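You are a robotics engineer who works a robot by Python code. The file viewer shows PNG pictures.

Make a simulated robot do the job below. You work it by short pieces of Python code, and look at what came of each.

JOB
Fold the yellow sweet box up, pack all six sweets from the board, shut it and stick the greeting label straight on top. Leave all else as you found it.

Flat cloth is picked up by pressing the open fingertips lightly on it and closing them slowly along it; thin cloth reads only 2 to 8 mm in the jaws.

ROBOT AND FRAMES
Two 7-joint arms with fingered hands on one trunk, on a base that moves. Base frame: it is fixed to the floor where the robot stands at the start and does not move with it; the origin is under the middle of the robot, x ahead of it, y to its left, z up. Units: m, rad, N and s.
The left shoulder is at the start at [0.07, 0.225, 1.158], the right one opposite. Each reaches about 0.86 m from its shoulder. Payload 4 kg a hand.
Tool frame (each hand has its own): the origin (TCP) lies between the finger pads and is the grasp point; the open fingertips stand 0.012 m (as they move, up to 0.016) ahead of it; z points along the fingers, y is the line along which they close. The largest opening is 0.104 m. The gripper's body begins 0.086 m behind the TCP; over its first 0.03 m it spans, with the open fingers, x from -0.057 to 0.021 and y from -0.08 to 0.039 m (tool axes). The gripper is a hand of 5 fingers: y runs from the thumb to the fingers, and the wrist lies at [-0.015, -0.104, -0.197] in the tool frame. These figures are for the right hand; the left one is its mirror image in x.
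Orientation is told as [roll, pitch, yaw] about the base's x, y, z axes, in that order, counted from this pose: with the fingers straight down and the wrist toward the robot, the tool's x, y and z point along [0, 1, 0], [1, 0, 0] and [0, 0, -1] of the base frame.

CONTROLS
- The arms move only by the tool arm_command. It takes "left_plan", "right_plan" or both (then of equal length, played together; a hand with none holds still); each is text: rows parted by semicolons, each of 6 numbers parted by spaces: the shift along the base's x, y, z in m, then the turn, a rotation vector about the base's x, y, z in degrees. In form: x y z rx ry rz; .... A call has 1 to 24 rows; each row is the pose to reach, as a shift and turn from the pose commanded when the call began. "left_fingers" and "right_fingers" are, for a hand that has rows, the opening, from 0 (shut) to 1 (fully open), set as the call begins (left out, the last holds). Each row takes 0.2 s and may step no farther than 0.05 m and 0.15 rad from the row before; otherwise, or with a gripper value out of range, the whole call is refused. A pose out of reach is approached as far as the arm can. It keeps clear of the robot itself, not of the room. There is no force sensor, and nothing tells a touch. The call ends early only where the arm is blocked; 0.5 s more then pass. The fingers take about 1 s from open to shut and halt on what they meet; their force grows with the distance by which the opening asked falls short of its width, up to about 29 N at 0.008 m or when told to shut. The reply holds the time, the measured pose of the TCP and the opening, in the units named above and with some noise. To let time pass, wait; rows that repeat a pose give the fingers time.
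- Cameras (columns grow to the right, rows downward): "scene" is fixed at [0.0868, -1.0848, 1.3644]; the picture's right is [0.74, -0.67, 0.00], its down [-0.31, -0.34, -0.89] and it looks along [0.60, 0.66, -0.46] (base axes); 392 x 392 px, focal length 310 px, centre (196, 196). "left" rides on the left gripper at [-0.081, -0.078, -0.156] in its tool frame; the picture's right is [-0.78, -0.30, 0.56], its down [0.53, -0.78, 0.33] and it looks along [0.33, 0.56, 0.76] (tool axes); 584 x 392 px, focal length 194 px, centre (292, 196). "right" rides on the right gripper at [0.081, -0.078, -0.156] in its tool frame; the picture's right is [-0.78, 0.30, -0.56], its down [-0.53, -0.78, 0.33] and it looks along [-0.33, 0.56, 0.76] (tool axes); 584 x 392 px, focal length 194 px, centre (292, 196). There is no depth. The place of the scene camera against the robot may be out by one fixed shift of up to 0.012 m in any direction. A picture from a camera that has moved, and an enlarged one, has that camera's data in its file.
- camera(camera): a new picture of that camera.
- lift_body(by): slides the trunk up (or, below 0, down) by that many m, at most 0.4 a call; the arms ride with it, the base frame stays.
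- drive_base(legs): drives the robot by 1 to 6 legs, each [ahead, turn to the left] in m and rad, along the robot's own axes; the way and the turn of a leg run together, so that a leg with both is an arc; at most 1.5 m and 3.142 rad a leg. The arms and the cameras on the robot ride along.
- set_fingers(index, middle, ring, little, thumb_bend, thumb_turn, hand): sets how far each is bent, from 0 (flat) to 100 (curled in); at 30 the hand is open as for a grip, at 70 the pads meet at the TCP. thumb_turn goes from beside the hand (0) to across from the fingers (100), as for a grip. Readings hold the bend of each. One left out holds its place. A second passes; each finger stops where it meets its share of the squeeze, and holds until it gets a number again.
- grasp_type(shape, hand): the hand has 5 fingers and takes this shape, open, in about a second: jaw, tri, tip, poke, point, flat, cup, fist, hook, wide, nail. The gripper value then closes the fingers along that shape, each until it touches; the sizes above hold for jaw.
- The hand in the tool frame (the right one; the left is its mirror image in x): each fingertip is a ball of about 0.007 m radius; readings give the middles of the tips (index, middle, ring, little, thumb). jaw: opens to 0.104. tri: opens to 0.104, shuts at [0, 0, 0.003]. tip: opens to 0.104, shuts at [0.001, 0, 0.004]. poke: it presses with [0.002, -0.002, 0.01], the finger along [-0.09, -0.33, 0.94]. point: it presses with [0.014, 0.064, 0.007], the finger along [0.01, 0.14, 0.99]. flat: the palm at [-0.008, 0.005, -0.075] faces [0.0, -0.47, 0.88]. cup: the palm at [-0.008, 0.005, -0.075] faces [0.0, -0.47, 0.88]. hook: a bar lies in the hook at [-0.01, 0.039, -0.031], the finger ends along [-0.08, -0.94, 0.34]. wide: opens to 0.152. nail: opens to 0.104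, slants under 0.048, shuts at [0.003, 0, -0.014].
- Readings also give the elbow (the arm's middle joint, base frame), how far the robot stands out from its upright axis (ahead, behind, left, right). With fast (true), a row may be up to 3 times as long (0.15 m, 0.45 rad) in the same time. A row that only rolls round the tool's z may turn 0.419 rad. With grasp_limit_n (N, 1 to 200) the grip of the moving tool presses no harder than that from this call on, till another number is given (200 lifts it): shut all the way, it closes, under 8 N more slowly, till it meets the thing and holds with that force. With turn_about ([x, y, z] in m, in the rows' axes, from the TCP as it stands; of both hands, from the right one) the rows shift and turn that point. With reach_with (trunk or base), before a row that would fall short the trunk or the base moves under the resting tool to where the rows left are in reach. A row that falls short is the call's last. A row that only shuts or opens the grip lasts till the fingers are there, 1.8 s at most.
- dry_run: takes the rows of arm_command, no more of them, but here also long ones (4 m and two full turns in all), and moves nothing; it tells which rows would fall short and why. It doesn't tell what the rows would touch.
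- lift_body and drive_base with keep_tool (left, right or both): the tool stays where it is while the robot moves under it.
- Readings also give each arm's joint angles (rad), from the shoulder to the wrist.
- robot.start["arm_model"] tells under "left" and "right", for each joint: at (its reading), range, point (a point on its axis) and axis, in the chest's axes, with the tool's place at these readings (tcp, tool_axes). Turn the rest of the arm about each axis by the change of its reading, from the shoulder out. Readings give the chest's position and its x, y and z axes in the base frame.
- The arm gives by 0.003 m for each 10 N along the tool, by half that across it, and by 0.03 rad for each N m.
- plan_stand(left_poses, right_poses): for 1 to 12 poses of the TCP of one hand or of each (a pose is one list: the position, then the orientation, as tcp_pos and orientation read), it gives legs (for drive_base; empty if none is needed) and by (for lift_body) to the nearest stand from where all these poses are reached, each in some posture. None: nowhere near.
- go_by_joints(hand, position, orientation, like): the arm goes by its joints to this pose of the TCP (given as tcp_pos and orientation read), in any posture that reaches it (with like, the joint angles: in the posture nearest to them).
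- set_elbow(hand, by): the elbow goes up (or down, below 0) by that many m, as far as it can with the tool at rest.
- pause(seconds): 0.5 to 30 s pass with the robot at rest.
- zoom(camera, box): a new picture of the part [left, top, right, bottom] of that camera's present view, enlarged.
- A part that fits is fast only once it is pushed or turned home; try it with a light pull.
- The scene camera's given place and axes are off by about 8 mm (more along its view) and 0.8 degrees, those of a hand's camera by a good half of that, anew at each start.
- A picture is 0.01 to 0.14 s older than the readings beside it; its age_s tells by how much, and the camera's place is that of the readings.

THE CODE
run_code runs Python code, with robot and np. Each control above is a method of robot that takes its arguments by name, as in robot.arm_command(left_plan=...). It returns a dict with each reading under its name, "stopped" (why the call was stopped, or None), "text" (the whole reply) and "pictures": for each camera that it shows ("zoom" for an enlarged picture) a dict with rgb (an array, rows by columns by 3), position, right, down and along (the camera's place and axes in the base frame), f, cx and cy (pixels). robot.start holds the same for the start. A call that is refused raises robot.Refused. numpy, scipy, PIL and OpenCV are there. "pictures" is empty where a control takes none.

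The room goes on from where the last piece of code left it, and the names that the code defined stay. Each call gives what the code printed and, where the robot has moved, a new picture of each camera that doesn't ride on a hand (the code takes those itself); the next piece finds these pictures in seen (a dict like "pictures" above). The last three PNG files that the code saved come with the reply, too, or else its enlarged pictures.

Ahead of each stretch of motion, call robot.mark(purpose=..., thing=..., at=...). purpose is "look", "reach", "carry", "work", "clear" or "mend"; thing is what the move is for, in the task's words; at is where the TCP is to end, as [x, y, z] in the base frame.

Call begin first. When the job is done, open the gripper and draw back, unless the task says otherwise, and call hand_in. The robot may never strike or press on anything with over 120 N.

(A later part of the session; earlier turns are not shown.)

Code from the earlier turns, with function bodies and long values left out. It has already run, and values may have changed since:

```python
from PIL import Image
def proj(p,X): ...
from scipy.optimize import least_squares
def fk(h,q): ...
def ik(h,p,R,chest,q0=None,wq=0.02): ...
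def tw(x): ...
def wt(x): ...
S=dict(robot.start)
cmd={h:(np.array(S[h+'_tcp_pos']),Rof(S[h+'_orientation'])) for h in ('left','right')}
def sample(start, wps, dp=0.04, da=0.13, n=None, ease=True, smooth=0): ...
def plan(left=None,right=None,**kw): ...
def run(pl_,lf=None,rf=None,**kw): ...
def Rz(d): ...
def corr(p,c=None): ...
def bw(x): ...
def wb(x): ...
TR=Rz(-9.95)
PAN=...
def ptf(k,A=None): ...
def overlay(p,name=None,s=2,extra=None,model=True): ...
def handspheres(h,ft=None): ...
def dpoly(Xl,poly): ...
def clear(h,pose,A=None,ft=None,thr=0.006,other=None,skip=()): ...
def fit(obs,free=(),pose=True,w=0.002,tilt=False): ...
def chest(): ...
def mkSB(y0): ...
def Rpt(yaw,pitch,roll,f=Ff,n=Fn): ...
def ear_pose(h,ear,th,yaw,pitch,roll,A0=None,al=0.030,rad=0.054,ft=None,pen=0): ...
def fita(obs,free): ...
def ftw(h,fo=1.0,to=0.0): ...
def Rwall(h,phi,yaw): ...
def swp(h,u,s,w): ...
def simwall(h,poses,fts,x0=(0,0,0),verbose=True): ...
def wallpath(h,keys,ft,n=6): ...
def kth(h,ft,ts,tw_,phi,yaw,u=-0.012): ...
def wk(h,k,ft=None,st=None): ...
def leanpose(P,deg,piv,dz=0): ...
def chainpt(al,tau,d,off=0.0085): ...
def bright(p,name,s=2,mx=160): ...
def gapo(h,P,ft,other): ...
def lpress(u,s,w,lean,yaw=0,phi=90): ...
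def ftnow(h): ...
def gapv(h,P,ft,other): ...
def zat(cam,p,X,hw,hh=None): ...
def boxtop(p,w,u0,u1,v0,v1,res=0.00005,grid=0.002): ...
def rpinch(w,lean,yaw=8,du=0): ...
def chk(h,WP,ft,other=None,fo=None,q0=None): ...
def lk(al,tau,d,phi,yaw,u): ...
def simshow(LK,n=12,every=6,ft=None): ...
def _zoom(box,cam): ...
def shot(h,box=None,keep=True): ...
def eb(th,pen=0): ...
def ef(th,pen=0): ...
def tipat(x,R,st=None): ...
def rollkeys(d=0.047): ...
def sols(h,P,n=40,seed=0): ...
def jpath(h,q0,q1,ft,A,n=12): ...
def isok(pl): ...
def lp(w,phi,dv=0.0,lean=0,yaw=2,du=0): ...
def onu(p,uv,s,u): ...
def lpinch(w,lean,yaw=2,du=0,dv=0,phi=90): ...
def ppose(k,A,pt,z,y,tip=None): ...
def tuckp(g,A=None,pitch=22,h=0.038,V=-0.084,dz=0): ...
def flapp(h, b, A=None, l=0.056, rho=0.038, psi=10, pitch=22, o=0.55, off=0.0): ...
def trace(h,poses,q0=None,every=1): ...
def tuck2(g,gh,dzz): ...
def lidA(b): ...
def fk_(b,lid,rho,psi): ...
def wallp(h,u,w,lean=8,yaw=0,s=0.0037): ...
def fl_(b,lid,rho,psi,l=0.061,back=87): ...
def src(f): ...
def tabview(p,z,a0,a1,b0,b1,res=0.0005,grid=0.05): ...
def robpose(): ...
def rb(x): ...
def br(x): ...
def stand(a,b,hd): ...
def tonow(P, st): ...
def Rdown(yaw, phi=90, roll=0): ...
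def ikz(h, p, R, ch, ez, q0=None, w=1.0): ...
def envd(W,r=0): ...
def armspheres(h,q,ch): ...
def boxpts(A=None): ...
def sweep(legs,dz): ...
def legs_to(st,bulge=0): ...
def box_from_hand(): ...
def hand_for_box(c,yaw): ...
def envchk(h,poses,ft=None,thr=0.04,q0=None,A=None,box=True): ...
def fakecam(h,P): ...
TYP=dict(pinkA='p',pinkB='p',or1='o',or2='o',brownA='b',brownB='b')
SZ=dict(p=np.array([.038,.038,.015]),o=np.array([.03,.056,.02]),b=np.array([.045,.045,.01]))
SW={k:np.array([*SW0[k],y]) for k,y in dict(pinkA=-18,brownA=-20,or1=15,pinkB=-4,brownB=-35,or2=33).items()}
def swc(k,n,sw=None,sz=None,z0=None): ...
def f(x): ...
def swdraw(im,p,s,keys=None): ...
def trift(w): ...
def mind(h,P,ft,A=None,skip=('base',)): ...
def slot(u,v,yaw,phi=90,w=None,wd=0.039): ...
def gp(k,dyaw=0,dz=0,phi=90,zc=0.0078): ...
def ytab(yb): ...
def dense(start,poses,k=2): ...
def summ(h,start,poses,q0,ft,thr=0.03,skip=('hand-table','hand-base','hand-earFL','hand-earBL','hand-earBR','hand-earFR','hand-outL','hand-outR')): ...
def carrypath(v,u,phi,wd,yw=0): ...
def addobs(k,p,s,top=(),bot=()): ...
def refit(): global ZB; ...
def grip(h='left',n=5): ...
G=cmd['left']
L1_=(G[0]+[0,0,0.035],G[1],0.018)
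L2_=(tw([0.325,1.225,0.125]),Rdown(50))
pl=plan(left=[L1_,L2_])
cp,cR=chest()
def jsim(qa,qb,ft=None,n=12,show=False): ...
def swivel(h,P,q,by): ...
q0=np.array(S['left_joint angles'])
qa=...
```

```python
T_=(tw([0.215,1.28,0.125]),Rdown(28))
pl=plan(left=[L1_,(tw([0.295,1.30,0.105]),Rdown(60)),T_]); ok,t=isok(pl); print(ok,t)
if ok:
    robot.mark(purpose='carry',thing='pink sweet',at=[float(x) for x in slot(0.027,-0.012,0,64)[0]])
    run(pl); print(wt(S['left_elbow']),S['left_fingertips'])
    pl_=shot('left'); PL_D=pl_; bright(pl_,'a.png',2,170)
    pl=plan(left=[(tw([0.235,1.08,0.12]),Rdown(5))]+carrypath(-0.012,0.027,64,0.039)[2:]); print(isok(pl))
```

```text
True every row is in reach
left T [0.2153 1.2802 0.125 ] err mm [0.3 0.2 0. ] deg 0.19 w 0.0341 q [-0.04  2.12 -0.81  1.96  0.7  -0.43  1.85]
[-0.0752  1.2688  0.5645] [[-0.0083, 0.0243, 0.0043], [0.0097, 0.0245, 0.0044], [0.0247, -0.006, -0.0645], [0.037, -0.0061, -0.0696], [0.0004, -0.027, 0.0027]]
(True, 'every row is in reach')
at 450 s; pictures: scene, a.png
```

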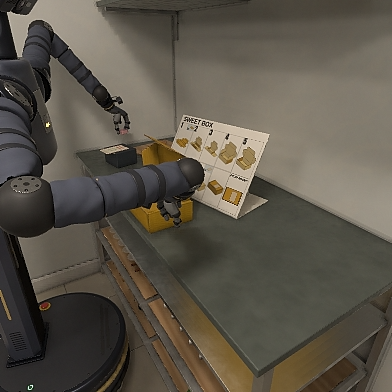

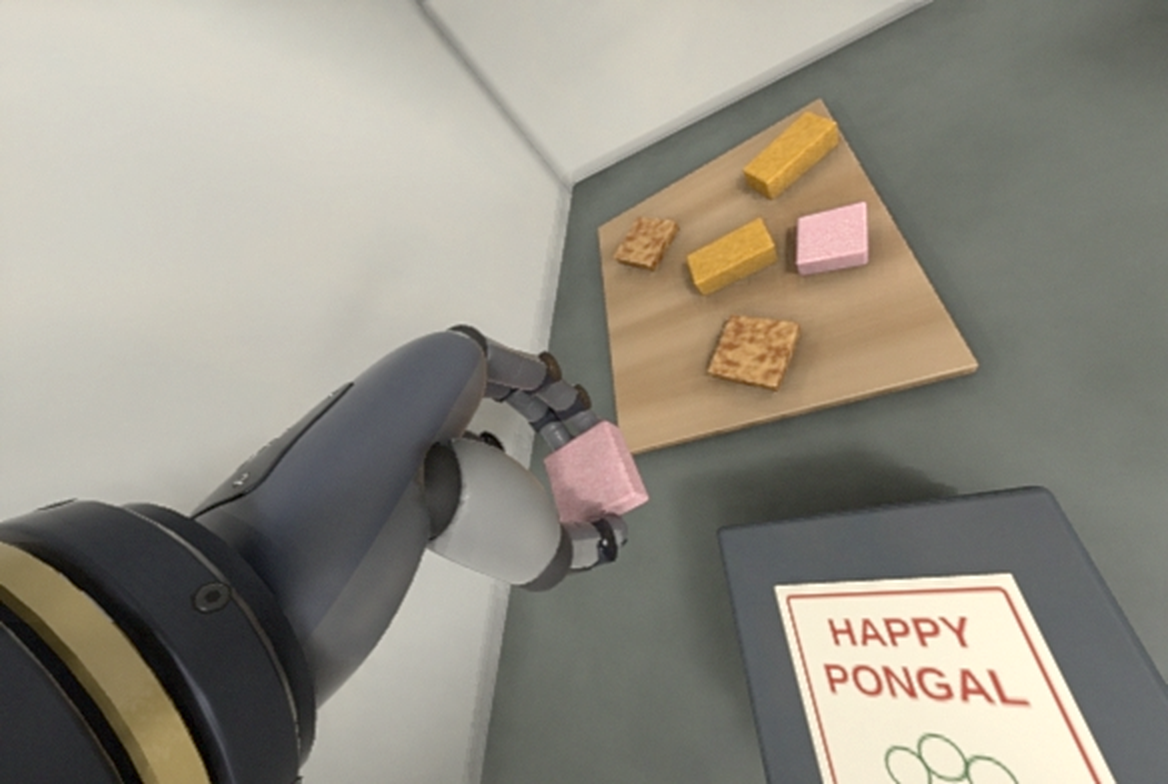

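```python
ZL=shot('left',[350,235,584,392])
CP=carrypath(-0.012,0.027,64,0.039)
W_=[(tw([0.24,1.08,0.135]),Rdown(5))]+[(CP[2][0]+[0,0,0.008],CP[2][1])]+CP[3:5]
pl=plan(left=W_); ok,t=isok(pl); print(ok,t,len(pl['left']))
trace('left',dense(cmd['left'],pl['left']),every=4)
# worst case: lowest elbow that the wrist allows
for P in pl['left'][4:14:2]:
    q,e,pts,m=ikz('left',*P,chest(),-0.3,w=0.5); Xa,ra=armspheres('left',q,chest()); print(np.round(wt(P[0]),2),np.round(q,2),np.round(wt(pts[3]),2),{k:round(v*1000) for k,v in envd(Xa,ra-0.008).items()})
```

```text
True every row is in reach 19
0 [-0.04  2.12 -0.79  1.98  0.69 -0.44  1.85] 0.0 0.0 elbow [0.55 0.37 1.38]
4 [-0.1   2.1  -0.64  2.09  0.68 -0.53  1.81] 0.0 0.0 elbow [0.56 0.37 1.38]
8 [-0.25  2.07 -0.37  2.17  0.69 -0.63  1.75] 0.0 0.0 elbow [0.59 0.36 1.37]
12 [-0.49  2.09 -0.06  2.25  0.67 -0.74  1.79] 0.0 0.0 elbow [0.62 0.34 1.36]
16 [-0.75  2.19  0.22  2.35  0.6  -0.89  1.96] 0.0 0.0 elbow [0.66 0.3  1.36]
20 [-0.96  2.4   0.45  2.4   0.6  -1.02  2.14] 0.0 0.0 elbow [0.7  0.23 1.35]
24 [-1.13  2.55  0.68  2.43  0.66 -1.19  2.23] 0.003 0.8 elbow [0.72 0.17 1.33]
28 [-1.13  2.55  0.77  2.49  0.75 -1.14  2.26] 0.035 9.7 elbow [0.72 0.17 1.33]
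32 [-1.13  2.55  0.84  2.49  0.79 -1.04  2.26] 0.072 17.9 elbow [0.72 0.17 1.33]
36 [-1.13  2.55  0.89  2.43  0.78 -0.94  2.24] 0.108 23.8 elbow [0.72 0.17 1.33]
37 [-1.13  2.55  0.89  2.42  0.78 -0.93  2.23] 0.114 24.7 elbow [0.72 0.17 1.33]
[0.24 1.11 0.13] [ 2.34  1.69 -2.55  2.18  0.8  -1.11  1.12] [-0.1   1.32  0.37] {'card': 258, 'disp': 178, 'wall': 55, 'table': 253}
[0.22 1.03 0.13] [ 0.1   0.39  0.28  2.28  0.3  -1.81  0.26] [-0.09  1.11  0.11] {'card': 216, 'disp': 76, 'wall': 263, 'table': 84}
[0.2  0.96 0.12] [ 0.1   0.4   0.02  2.37  0.23 -1.82  0.43] [-0.09  1.11  0.11] {'card': 194, 'disp': 80, 'wall': 263, 'table': 84}
[0.17 0.89 0.12] [ 0.16  0.39 -0.27  2.4   0.13 -1.86  0.58] [-0.07  1.09  0.1 ] {'card': 190, 'disp': 74, 'wall': 276, 'table': 75}
[0.12 0.83 0.11] [ 0.23  0.37 -0.59  2.44 -0.02 -1.95  0.79] [-0.06  1.08  0.1 ] {'card': 225, 'disp': 60, 'wall': 294, 'table': 67}
at 450 s; pictures: scene, 837_zoom.png
```

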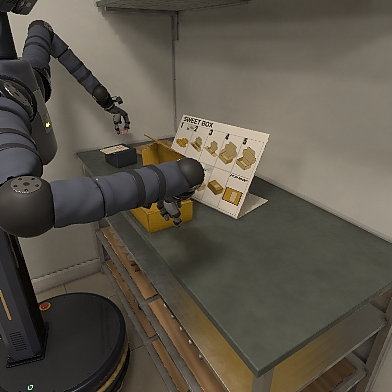

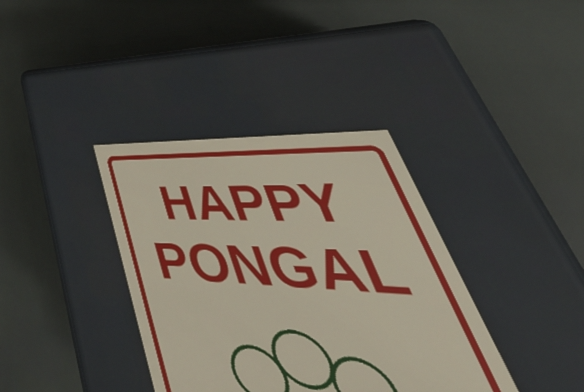

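```python
for d in ([0,0,0],[0.02,0,0],[0.04,0,0],[0,0,0.03],[0.03,-0.03,0.02]):
    for dp in (0.04,0.048):
        W2=[(W_[0][0]+TR@d,W_[0][1])]+W_[1:]
        print(d,dp,isok(plan(left=W2,dp=dp)))
```

```text
[0, 0, 0] 0.04 (True, 'every row is in reach')
[0, 0, 0] 0.048 (True, 'every row is in reach')
[0.02, 0, 0] 0.04 (True, 'every row is in reach')
[0.02, 0, 0] 0.048 (True, 'every row is in reach')
[0.04, 0, 0] 0.04 (True, 'every row is in reach')
[0.04, 0, 0] 0.048 (True, 'every row is in reach')
[0, 0, 0.03] 0.04 (True, 'every row is in reach')
[0, 0, 0.03] 0.048 (True, 'every row is in reach')
[0.03, -0.03, 0.02] 0.04 (True, 'every row is in reach')
[0.03, -0.03, 0.02] 0.048 (True, 'every row is in reach')
at 450 s; pictures: scene
```

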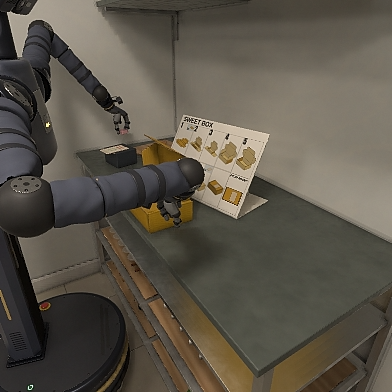

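```python
pr=shot('right'); overlay(pr,'a.png',2); ps=shot('scene',[100,110,220,250]); overlay(ps,'b.png',3)
```

```text
at 450 s; pictures: a.png, b.png
```

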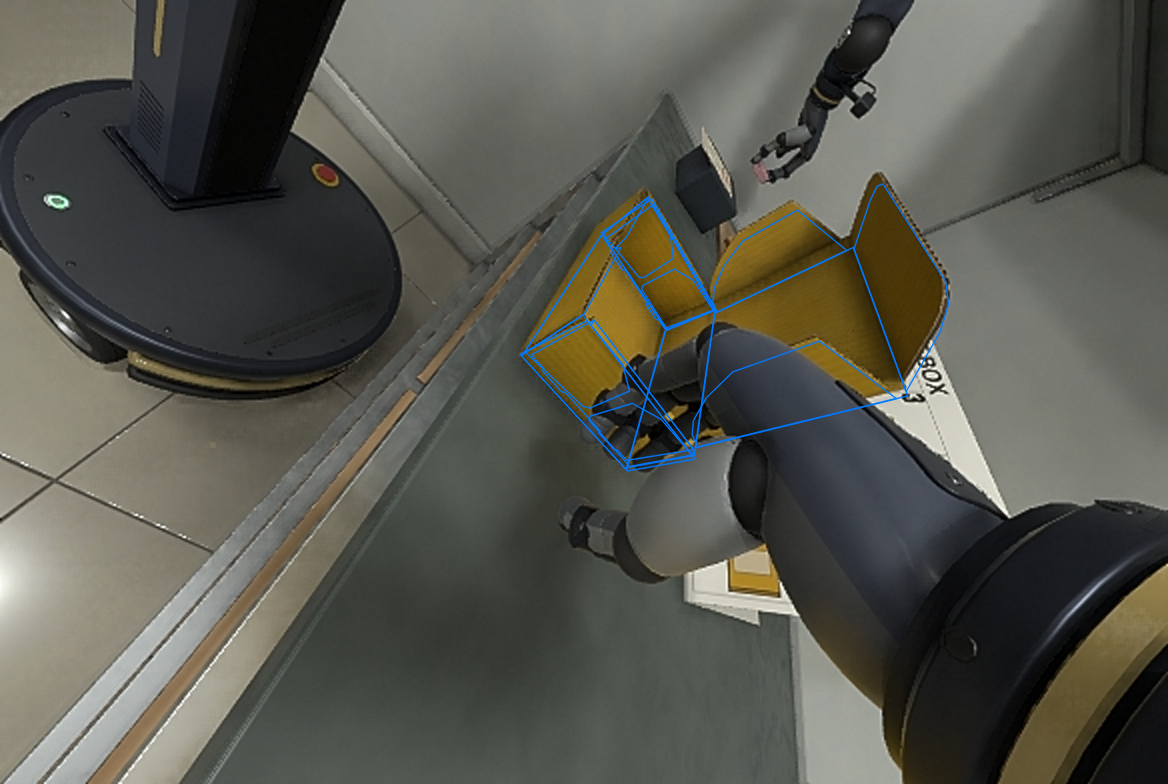

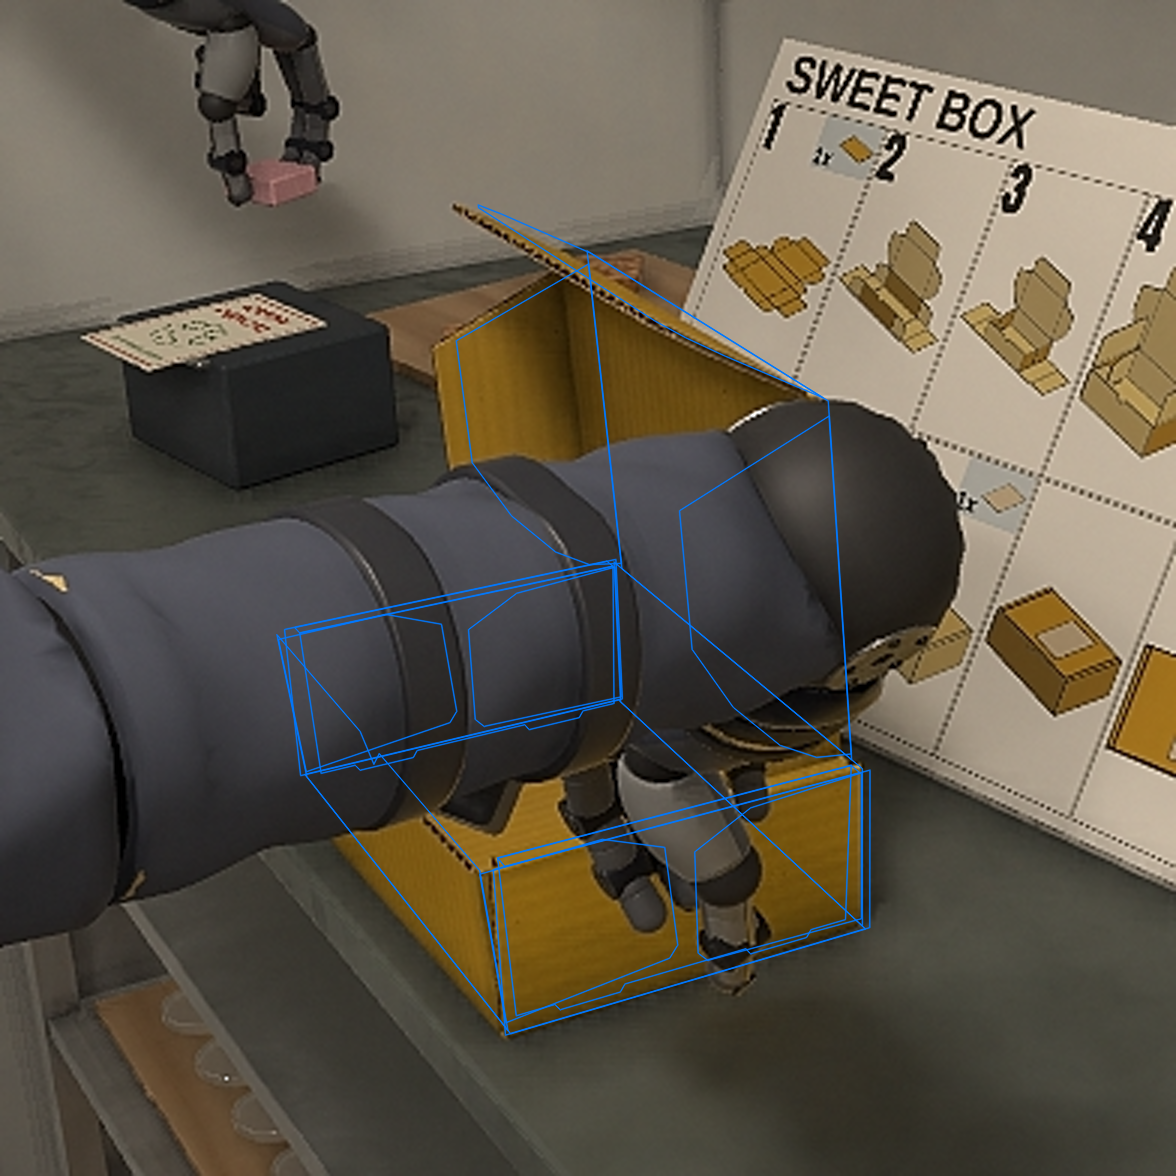

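```python
ZR=shot('right',[250,75,490,245])
fit([(ps,3,{'cutBR':(865,927),'cutFR':(505,1035),'tuckL':(454,207),'flapL':(434,348),'frontR':(481,872)}),
     (pr,2,{'frontL':(641,192),'frontR':(585,316),'cutFR':(521,354),'flapL':(793,200),'flapR':(820,336),'lidLf':(851,239),'lidRf':(903,392),'tuckL':(876,174)})],free=['front','lid'],tilt=False)
overlay(ZR,'a.png',2); overlay(ps,'b.png',3)
```

```text
box in table [0.0945 0.6319 0.    ] yaw rel 0.3 tilt [0. 0. 0.] {'front': 85.3, 'lid': 3.5} res mm [('cutBR', 2.9), ('cutFR', 0.4), ('tuckL', 1.3), ('flapL', 1.5), ('frontR', 1.3), ('frontL', 3.5), ('frontR', 1.8), ('cutFR', 1.8), ('flapL', 1.1), ('flapR', 1.7), ('lidLf', 2.5), ('lidRf', 2.6), ('tuckL', 3.6)]
at 450 s; pictures: a.png, b.png
```

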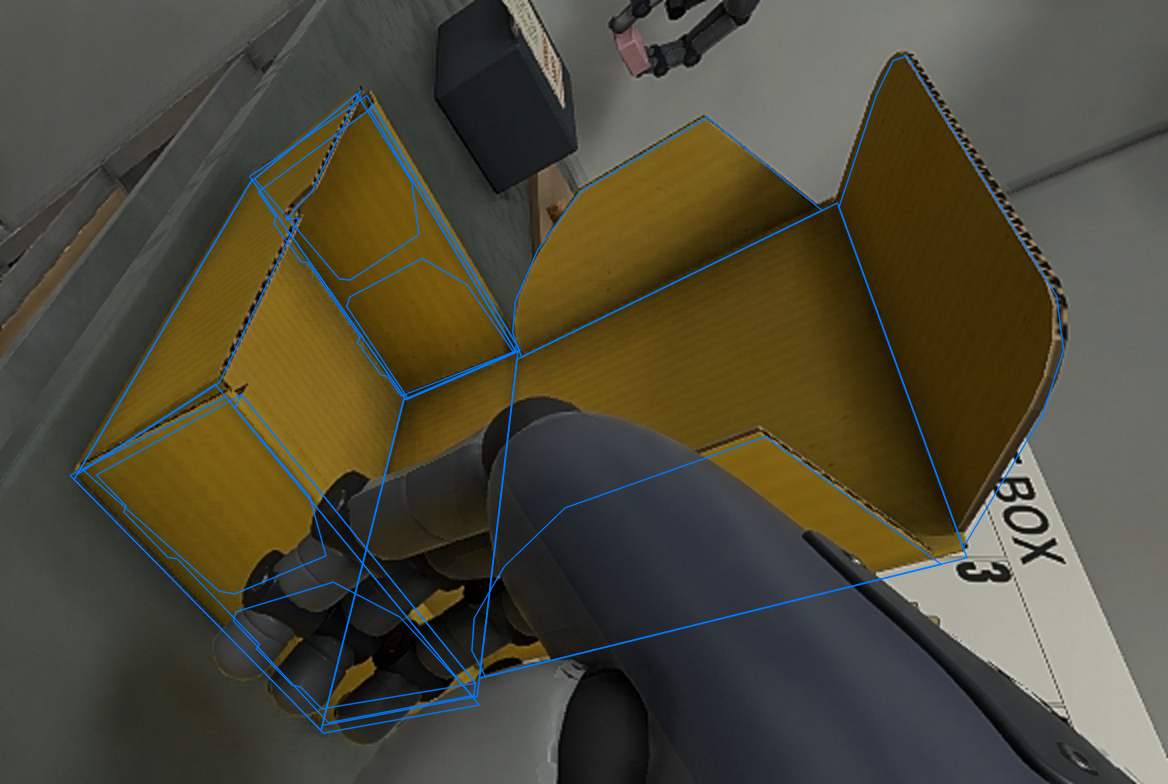

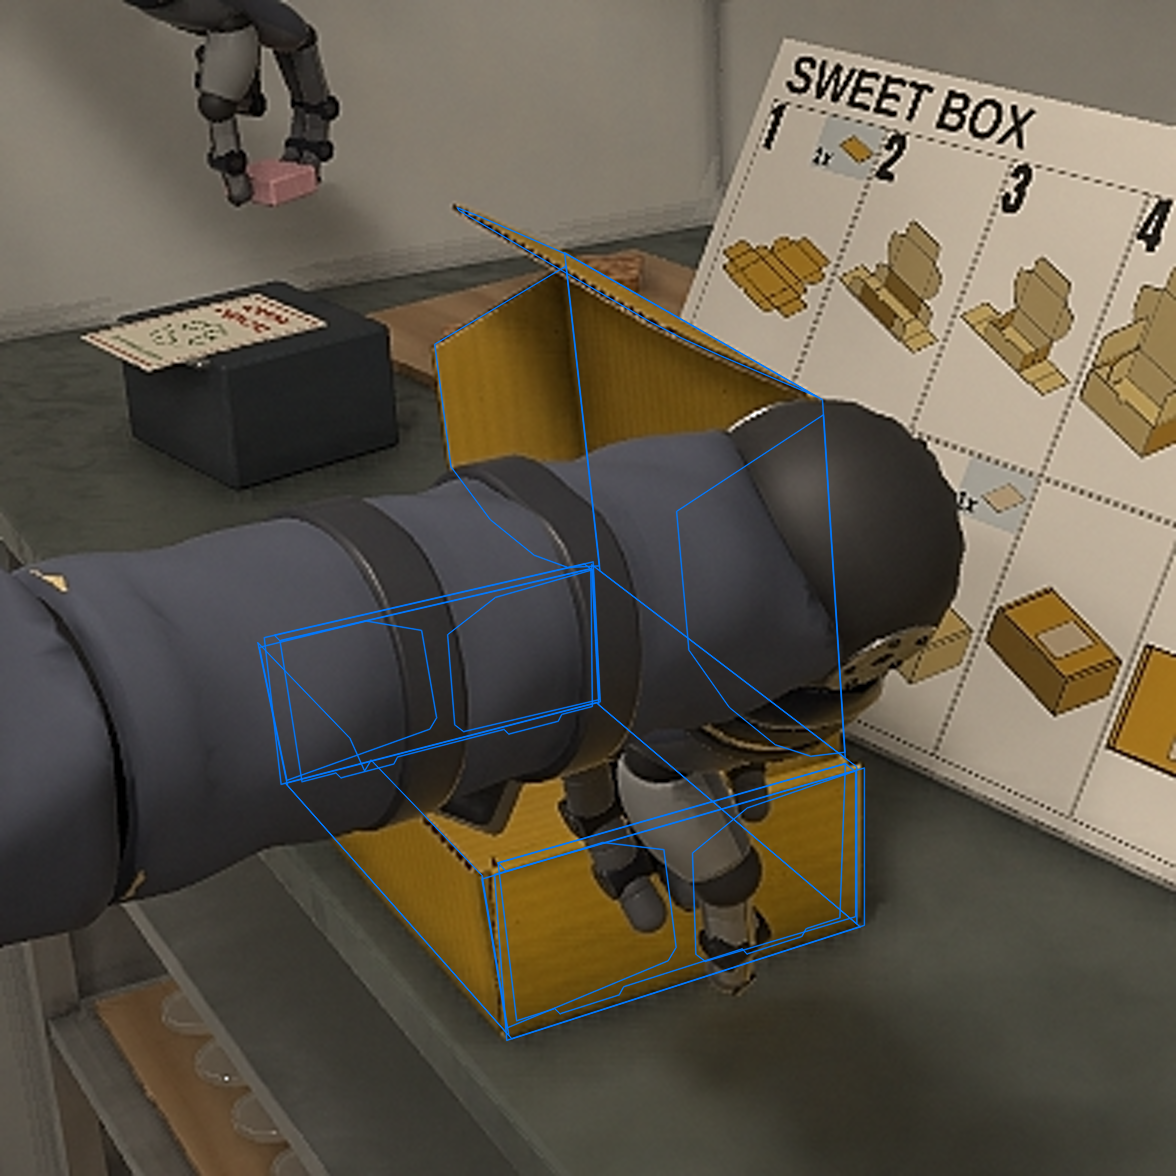

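```python
CP=carrypath(-0.012,0.027,64,0.039)
W_=[(tw([0.24,1.08,0.135]),Rdown(5)),(tw([0.15,0.865,0.113]),Rdown(-5))]+CP[3:5]
pl=plan(left=W_); ok,t=isok(pl); print(ok,t,len(pl['left']))
ds=[mind('left',P,None) for P in dense(cmd['left'],pl['left'])]; print(min(ds))
if ok and min(ds)[0]>0.008:
    run(pl); print(wt(S['left_elbow']),S['clock'])
    pl_=shot('left'); pr=shot('right'); overlay(pl_,'a.png',2); overlay(pr,'b.png',2)
```

```text
True every row is in reach 19
(np.float64(0.007802893328553773), 'mid1-flapL')
at 450 s; pictures: scene
```

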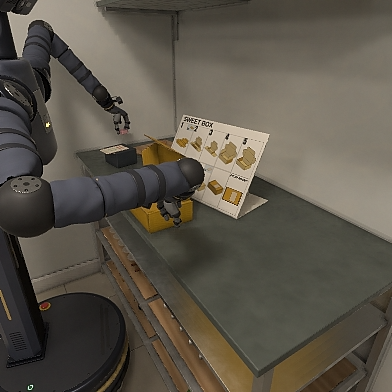

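```python
def gate(): return [(tw([0.14,0.868,0.113]),Rdown(-3)),(bw([-0.064,0.145,0.104]),Rdown(ytab(0))),(bw([-0.066,0.085,0.101]),Rdown(ytab(0)))]
W_=[(tw([0.24,1.08,0.135]),Rdown(5))]+gate()+[(bw([-0.042,0.005,0.098]),Rdown(ytab(-2),87))]
pl=plan(left=W_); ok,t=isok(pl); print(ok,t,len(pl['left']))
ds=[mind('left',P,None) for P in dense(cmd['left'],pl['left'])]; print(min(ds))
if ok and min(ds)[0]>0.011:
    run(pl); print(wt(S['left_elbow']),S['clock'])
    pl_=shot('left'); pr=shot('right'); overlay(pl_,'a.png',2); overlay(pr,'b.png',2)
```

```text
True every row is in reach 20
(np.float64(0.014279558943594624), 'mid1-flapL')
left T [0.0521 0.6366 0.0973] err mm [-0.4 -0.1 -0.7] deg 0.49 w 0.0346 q [ 1.46 -0.01 -1.87  2.02  0.82 -1.83  2.3 ]
[0.1354 0.8874 0.3597] 457.0
at 457 s; pictures: scene, a.png, b.png
```

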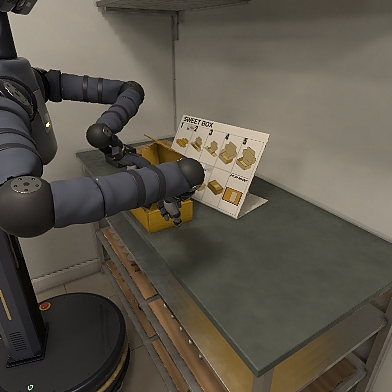

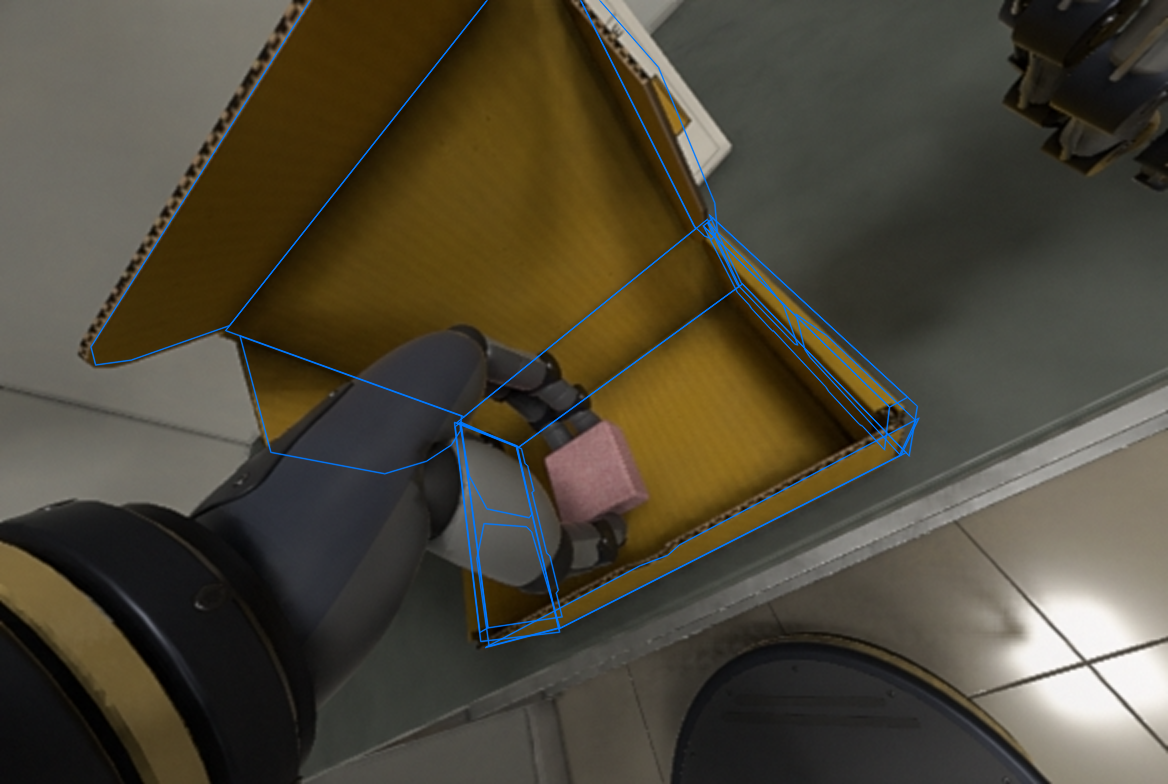

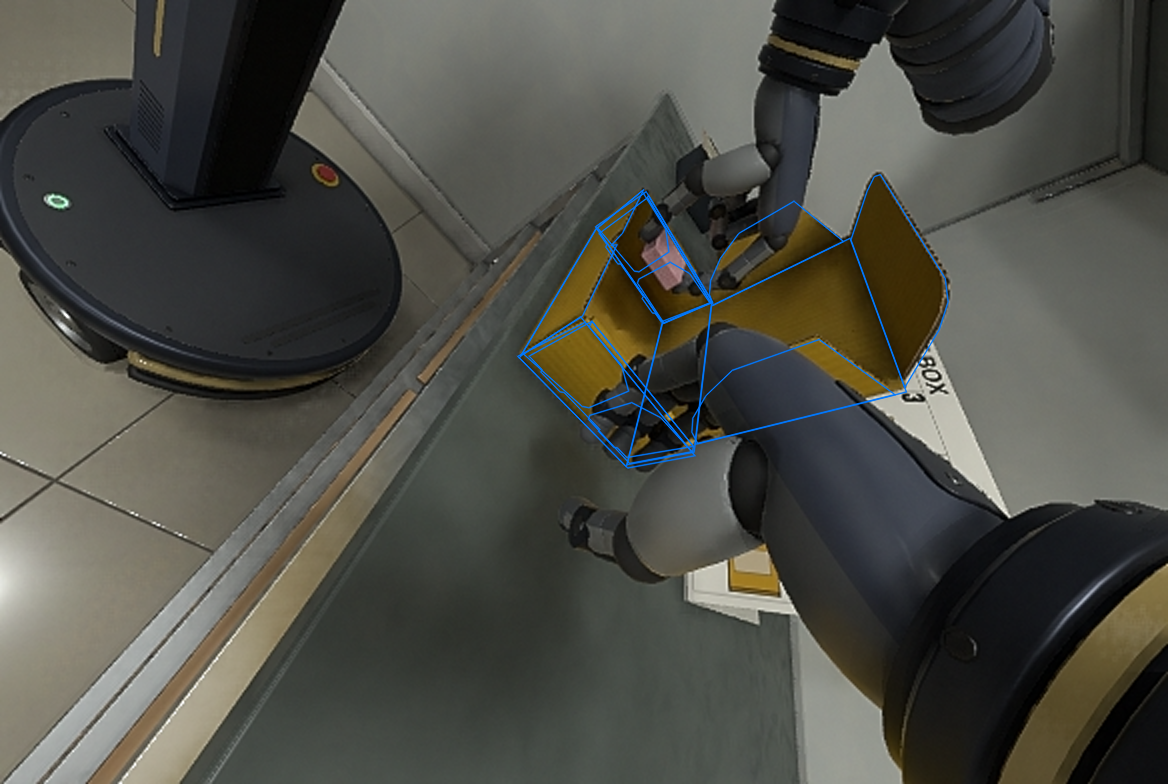

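```python
fit([(pl_,2,{'frontR':(905,420),'cutFR':(904,452),'frontL':(474,643),'tuckL':(83,353),'lidLf':(222,331),'flapR':(648,80),'flapL':(264,447)}),
     (ps,3,{'cutBR':(865,927),'cutFR':(505,1035),'tuckL':(454,207),'flapL':(434,348),'frontR':(481,872)}),
     (pr,2,{'frontL':(641,192),'frontR':(585,316),'cutFR':(521,354),'flapR':(820,336),'lidLf':(851,239),'lidRf':(903,392),'tuckL':(876,174)})],free=['front','lid','tuck'],tilt=False)
overlay(pl_,'a.png',2)
def descent(u,v,phi,wd,yw=0):
    SL=slot(u,v,yw,phi,wd=wd)
    if u<0: return [(bw([u-0.004,v,0.06]),Rdown(ytab(yw),90),0.025),(SL[0]+[0,0,0.012],SL[1],0.02),SL+(0.008,)]
    return [(bw([-0.012,v,0.062]),Rdown(ytab(yw),80),0.025),(bw([u-0.012,v,0.038]),Rdown(ytab(yw),phi+5),0.02),SL+(0.01,)]
D=descent(0.026,-0.012,64,0.039)
pl=plan(left=D); print(isok(pl),len(pl['left']))
for P in pl['left']: print(np.round(wb(P[0]),3),mind('left',P,trift(0.046)),clear('left',P,None,None,thr=0.004,other=cmd['right']))
summ('left',cmd['left'],pl['left'],S['left_joint angles'],None)
```

```text
box in table [0.0958 0.6333 0.    ] yaw rel 0.13 tilt [0. 0. 0.] {'front': 85.1, 'lid': 3.8, 'tuck': 53.3} res mm [('frontR', 2.3), ('cutFR', 3.2), ('frontL', 4.6), ('tuckL', 3.3), ('lidLf', 0.2), ('flapR', 1.9), ('flapL', 3.8), ('cutBR', 3.6), ('cutFR', 1.0), ('tuckL', 3.3), ('flapL', 1.9), ('frontR', 1.1), ('frontL', 4.2), ('frontR', 0.6), ('cutFR', 0.7), ('flapR', 1.5), ('lidLf', 2.4), ('lidRf', 2.8), ('tuckL', 2.1)]
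(True, 'every row is in reach') 7
[-0.036 -0.     0.09 ] (np.float64(0.014479029813427927), 'thumb-front') 
[-0.022 -0.007  0.073] (np.float64(0.018646926722984895), 'thumb-front') 
[-0.007 -0.012  0.058] (np.float64(0.02341645621951322), 'thumb-front') 
[ 0.006 -0.012  0.045] (np.float64(0.016063993403940584), 'mid1-lid') 
[ 0.017 -0.012  0.035] (np.float64(0.0102140455766024), 'mid1-lid') 
[ 0.023 -0.012  0.028] (np.float64(0.0068761902832327505), 'mid1-lid') 
[ 0.026 -0.012  0.024] (np.float64(0.005237493325324184), 'mid1-lid') thumb-base 1, thumb-TABLE 3
  n7 q1 1.35..1.45 q2 -0.19..-0.03 q3min -2.21 q4 1.70..2.00 q6min -1.86 q7max 2.43 emax 0.000 elbowz 0.32..0.36 {'hand-front': (12, 6), 'hand-back': (9, 6), 'hand-lid': (8, 6), 'arm-front': (29, 6), 'arm-tuck': (29, 6)}
at 457 s; pictures: scene, a.png
```

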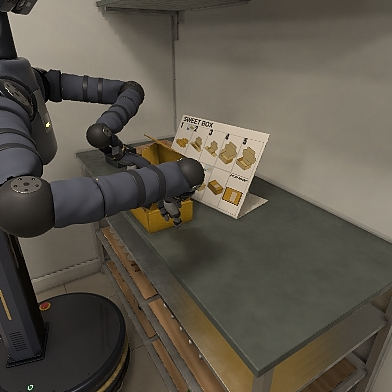

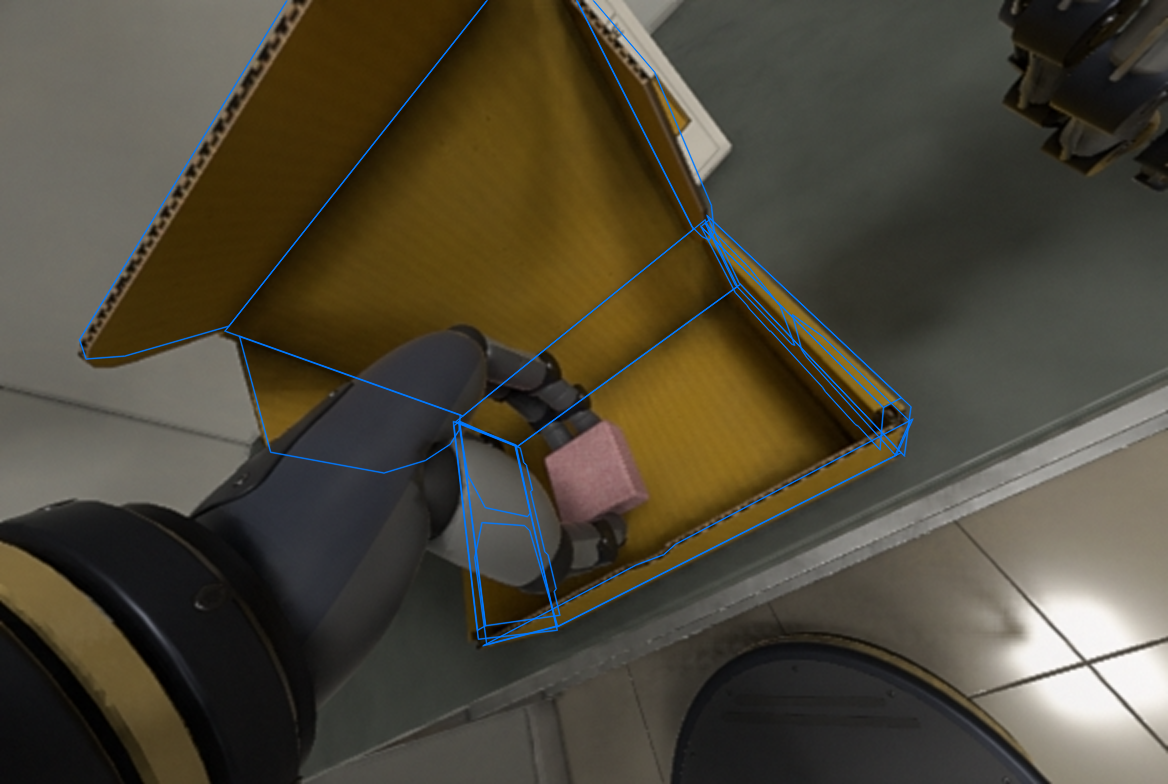

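```python
robot.mark(purpose='carry',thing='pink sweet',at=[float(x) for x in D[-1][0]])
r=run(pl)
pb=shot('left')
if not r.get('stopped'):
    robot.mark(purpose='clear',thing='pink sweet',at=[float(x) for x in D[-1][0]])
    run({'left':[cmd['left']]},lf=0.46)
pa=shot('left'); pr=shot('right',[250,100,400,250]); overlay(pb,'a.png',2); overlay(pa,'b.png',2); overlay(pr,'c.png',2); print(wt(S['left_elbow']))
```

```text
left T [0.1193 0.6216 0.0268] err mm [-2.5  0.2  2.3] deg 0.13 w 0.0349 q [ 1.14 -0.06 -2.01  1.71  0.19 -1.96  2.18]
left T [0.122  0.6206 0.028 ] err mm [ 0.2 -0.7  3.5] deg 0.41 w 0.0457 q [ 1.14 -0.06 -2.    1.71  0.19 -1.96  2.18]
[0.1001 0.8829 0.2614]
at 460 s; pictures: scene, a.png, b.png, c.png
```

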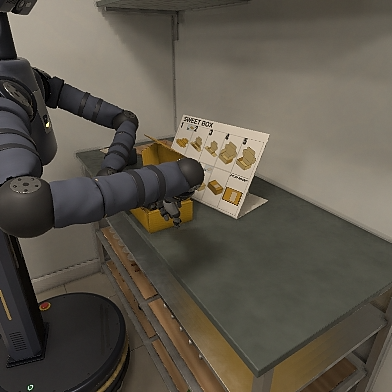

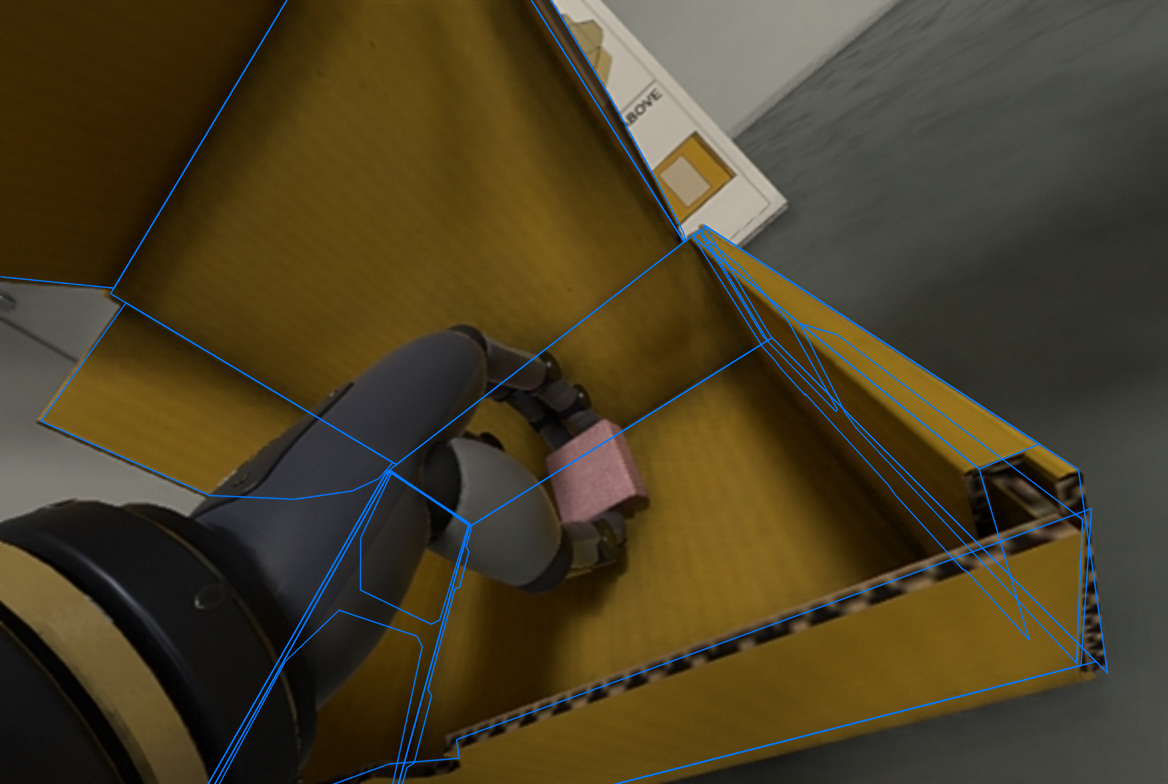

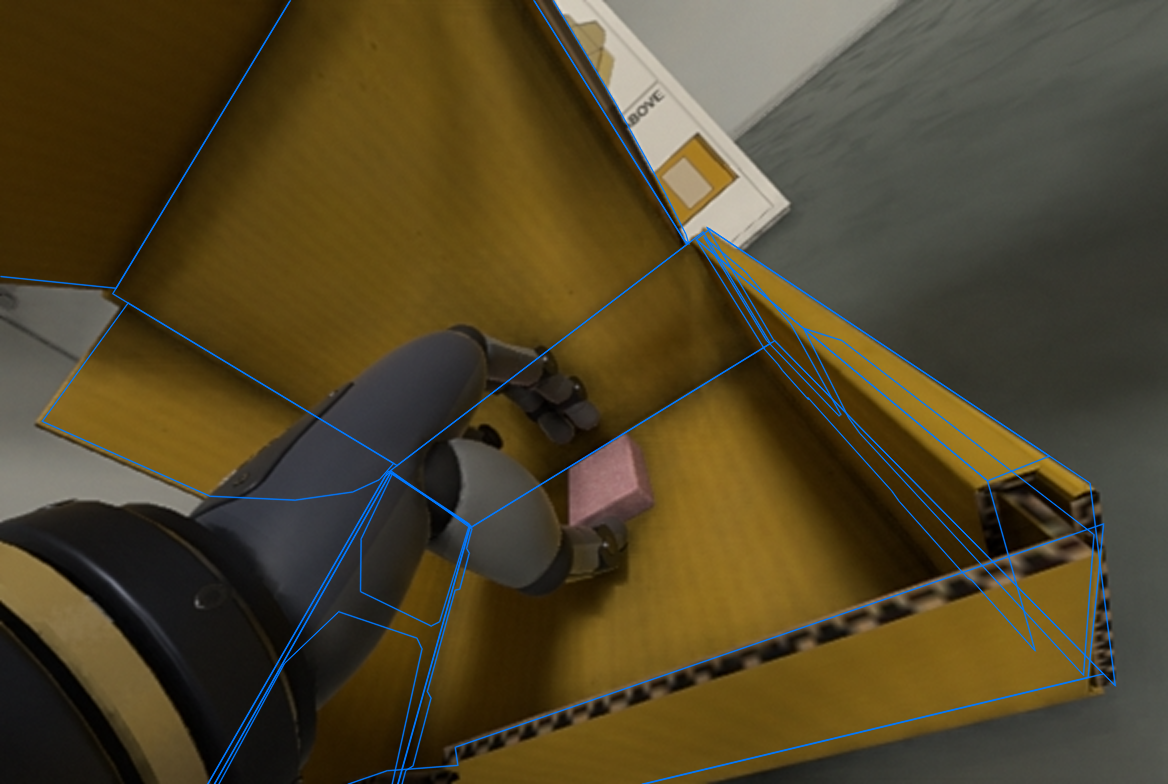

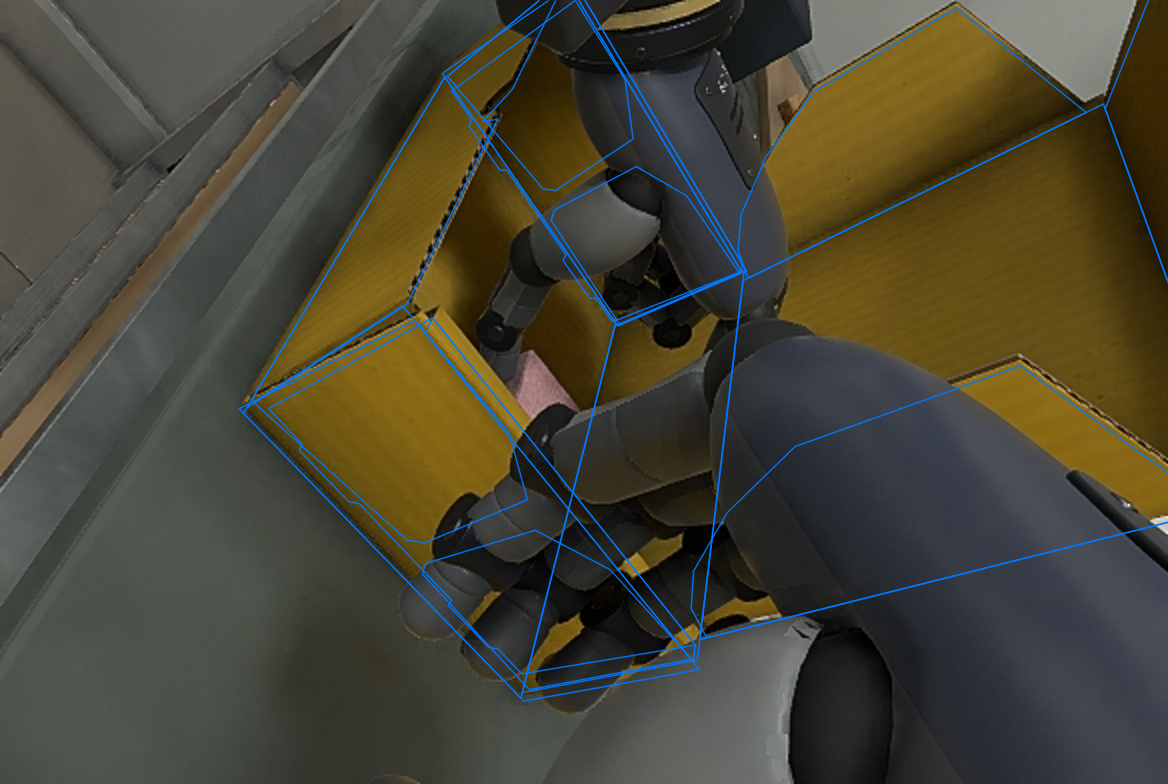

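```python
zz=shot('left',[265,200,355,290]); bright(zz,'a.png',2,150)
def ascent(u,v,phi,yw=0):
    if u<0: W=[(bw([u,v,0.035]),Rdown(ytab(yw),90),0.02),(bw([u-0.003,v,0.07]),Rdown(ytab(yw),90),0.03)]
    else: W=[(bw([u-0.013,v,0.042]),Rdown(ytab(yw),phi+5),0.02),(bw([-0.012,v,0.066]),Rdown(ytab(yw),80),0.03)]
    return W+[(bw([-0.044,min(v+0.02,0.055),0.099]),Rdown(ytab(yw),87),0.04)]
def fetchpath(k,dyaw,frm):
    G=gp(k,dyaw,zc=0.0085 if TYP[k]=='p' else 0.0095 if TYP[k]=='o' else 0.0075); y=SW[k][2]+dyaw; a,b=SW[k][:2]
    return ascent(*frm)+gate()[::-1]+[(tw([0.27,1.03,0.11]),Rdown(0.35*y)),(tw([a-0.02,b-0.025,0.085]),Rdown(y-0.08*y)),(G[0]+[0,0,0.035],G[1],0.03),G+(0.015,)],G
W_,G=fetchpath('or1',0,(0.026,-0.012,64))
pl=plan(left=W_,dp=0.048,da=0.14); print(isok(pl),len(pl['left']))
summ('left',cmd['left'],pl['left'],S['left_joint angles'],None,thr=0.04)
```

```text
(True, 'every row is in reach') 24
  n24 q1 1.14..1.62 q2 -0.05..1.40 q3min -2.02 q4 1.15..2.49 q6min -1.99 q7max 2.35 emax 0.001 elbowz 0.26..0.40 {'hand-front': (12, 4), 'hand-back': (9, 0), 'hand-lid': (6, 0), 'hand-topL': (17, 6), 'hand-inL': (17, 6), 'hand-flapL': (8, 6), 'arm-front': (35, 0), 'arm-flapL': (38, 0)}
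at 460 s; pictures: scene, a.png
```

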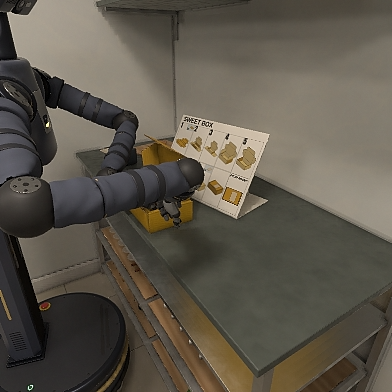

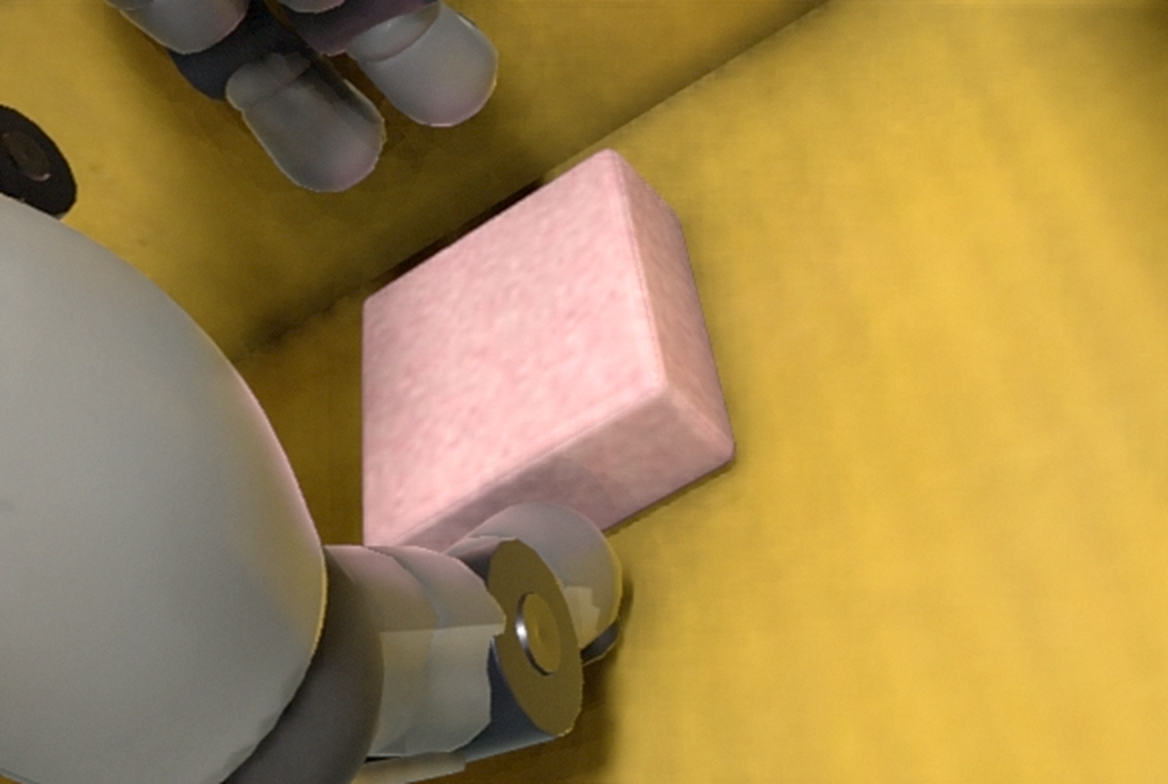

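```python
def fitsweet(p,s,typ,guess,top=(),bot=(),z0=0.004):
    c=corr(p); sz=SZ[typ]
    def cor(x,n): return bw(np.array([x[0],x[1],z0])+Rz(x[2])@np.array([(-1 if n[0]=='F' else 1)*sz[0]/2,(1 if n[1]=='L' else -1)*sz[1]/2,sz[2] if n[2]=='t' else 0]))
    L=[(min(('FL','FR','BR','BL'),key=lambda n:np.linalg.norm(proj(c,cor(guess,n+lv))*s-uv))+lv,np.array(uv)) for lv,U in (('t',top),('b',bot)) for uv in U]
    r=least_squares(lambda x:np.concatenate([proj(c,cor(x,n))*s-uv for n,uv in L]),guess,x_scale=[0.001,0.001,1]); print(np.round(r.x,4),[n for n,_ in L],np.round(np.abs(r.fun).max(),1)); return r.x
INB={'pinkA':fitsweet(zz,2,'p',[0.033,-0.012,0],[(612,148),(665,391),(362,300)],[(738,457),(684,222)])}
def ascent(u,v,phi,yw=0):
    if u<0: W=[(bw([u,v,0.04]),Rdown(ytab(yw),90),0.022),(bw([u-0.003,v,0.075]),Rdown(ytab(yw),90),0.035)]
    else: W=[(bw([u-0.013,v,0.044]),Rdown(ytab(yw),phi+5),0.022),(bw([-0.014,v,0.068]),Rdown(ytab(yw),80),0.035)]
    return W+[(bw([-0.052,min(v+0.025,0.05),0.101]),Rdown(ytab(yw),87),0.042)]
def gate(): return [(tw([0.135,0.868,0.113]),Rdown(-3)),(bw([-0.067,0.145,0.104]),Rdown(ytab(1))),(bw([-0.069,0.085,0.102]),Rdown(ytab(1)))]
W_,G=fetchpath('or1',0,(0.026,-0.012,64))
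pl=plan(left=W_,dp=0.049,da=0.145); ok,t=isok(pl); print(ok,t,len(pl['left']))
ds=min(mind('left',P,None) for P in dense(cmd['left'],pl['left'])[3:]); print(ds)
if ok and ds[0]>0.009 and len(pl['left'])<=24:
    robot.mark(purpose='reach',thing='orange sweet',at=[float(x) for x in G[0]])
    r=run(pl); pb=shot('left',[225,165,375,315]); print(wt(S['left_elbow']),S['clock'])
    Image.fromarray(swdraw(overlay(pb,None,2,model=False),pb,2)).save('a.png')
```

```text
[ 0.0297 -0.0128  1.2439] ['BRt', 'FRt', 'BLt', 'FRb', 'BRb'] 5.3
True every row is in reach 23
(np.float64(0.01139091258829105), 'thumb-front')
left T [0.4042 1.2405 0.0225] err mm [-0.5  1.2 -0. ] deg 0.25 w 0.0482 q [ 1.45  1.21 -2.04  1.16  1.22 -0.48  0.85]
[0.0347 1.2557 0.3765] 465.5
at 465 s; pictures: scene, a.png
```

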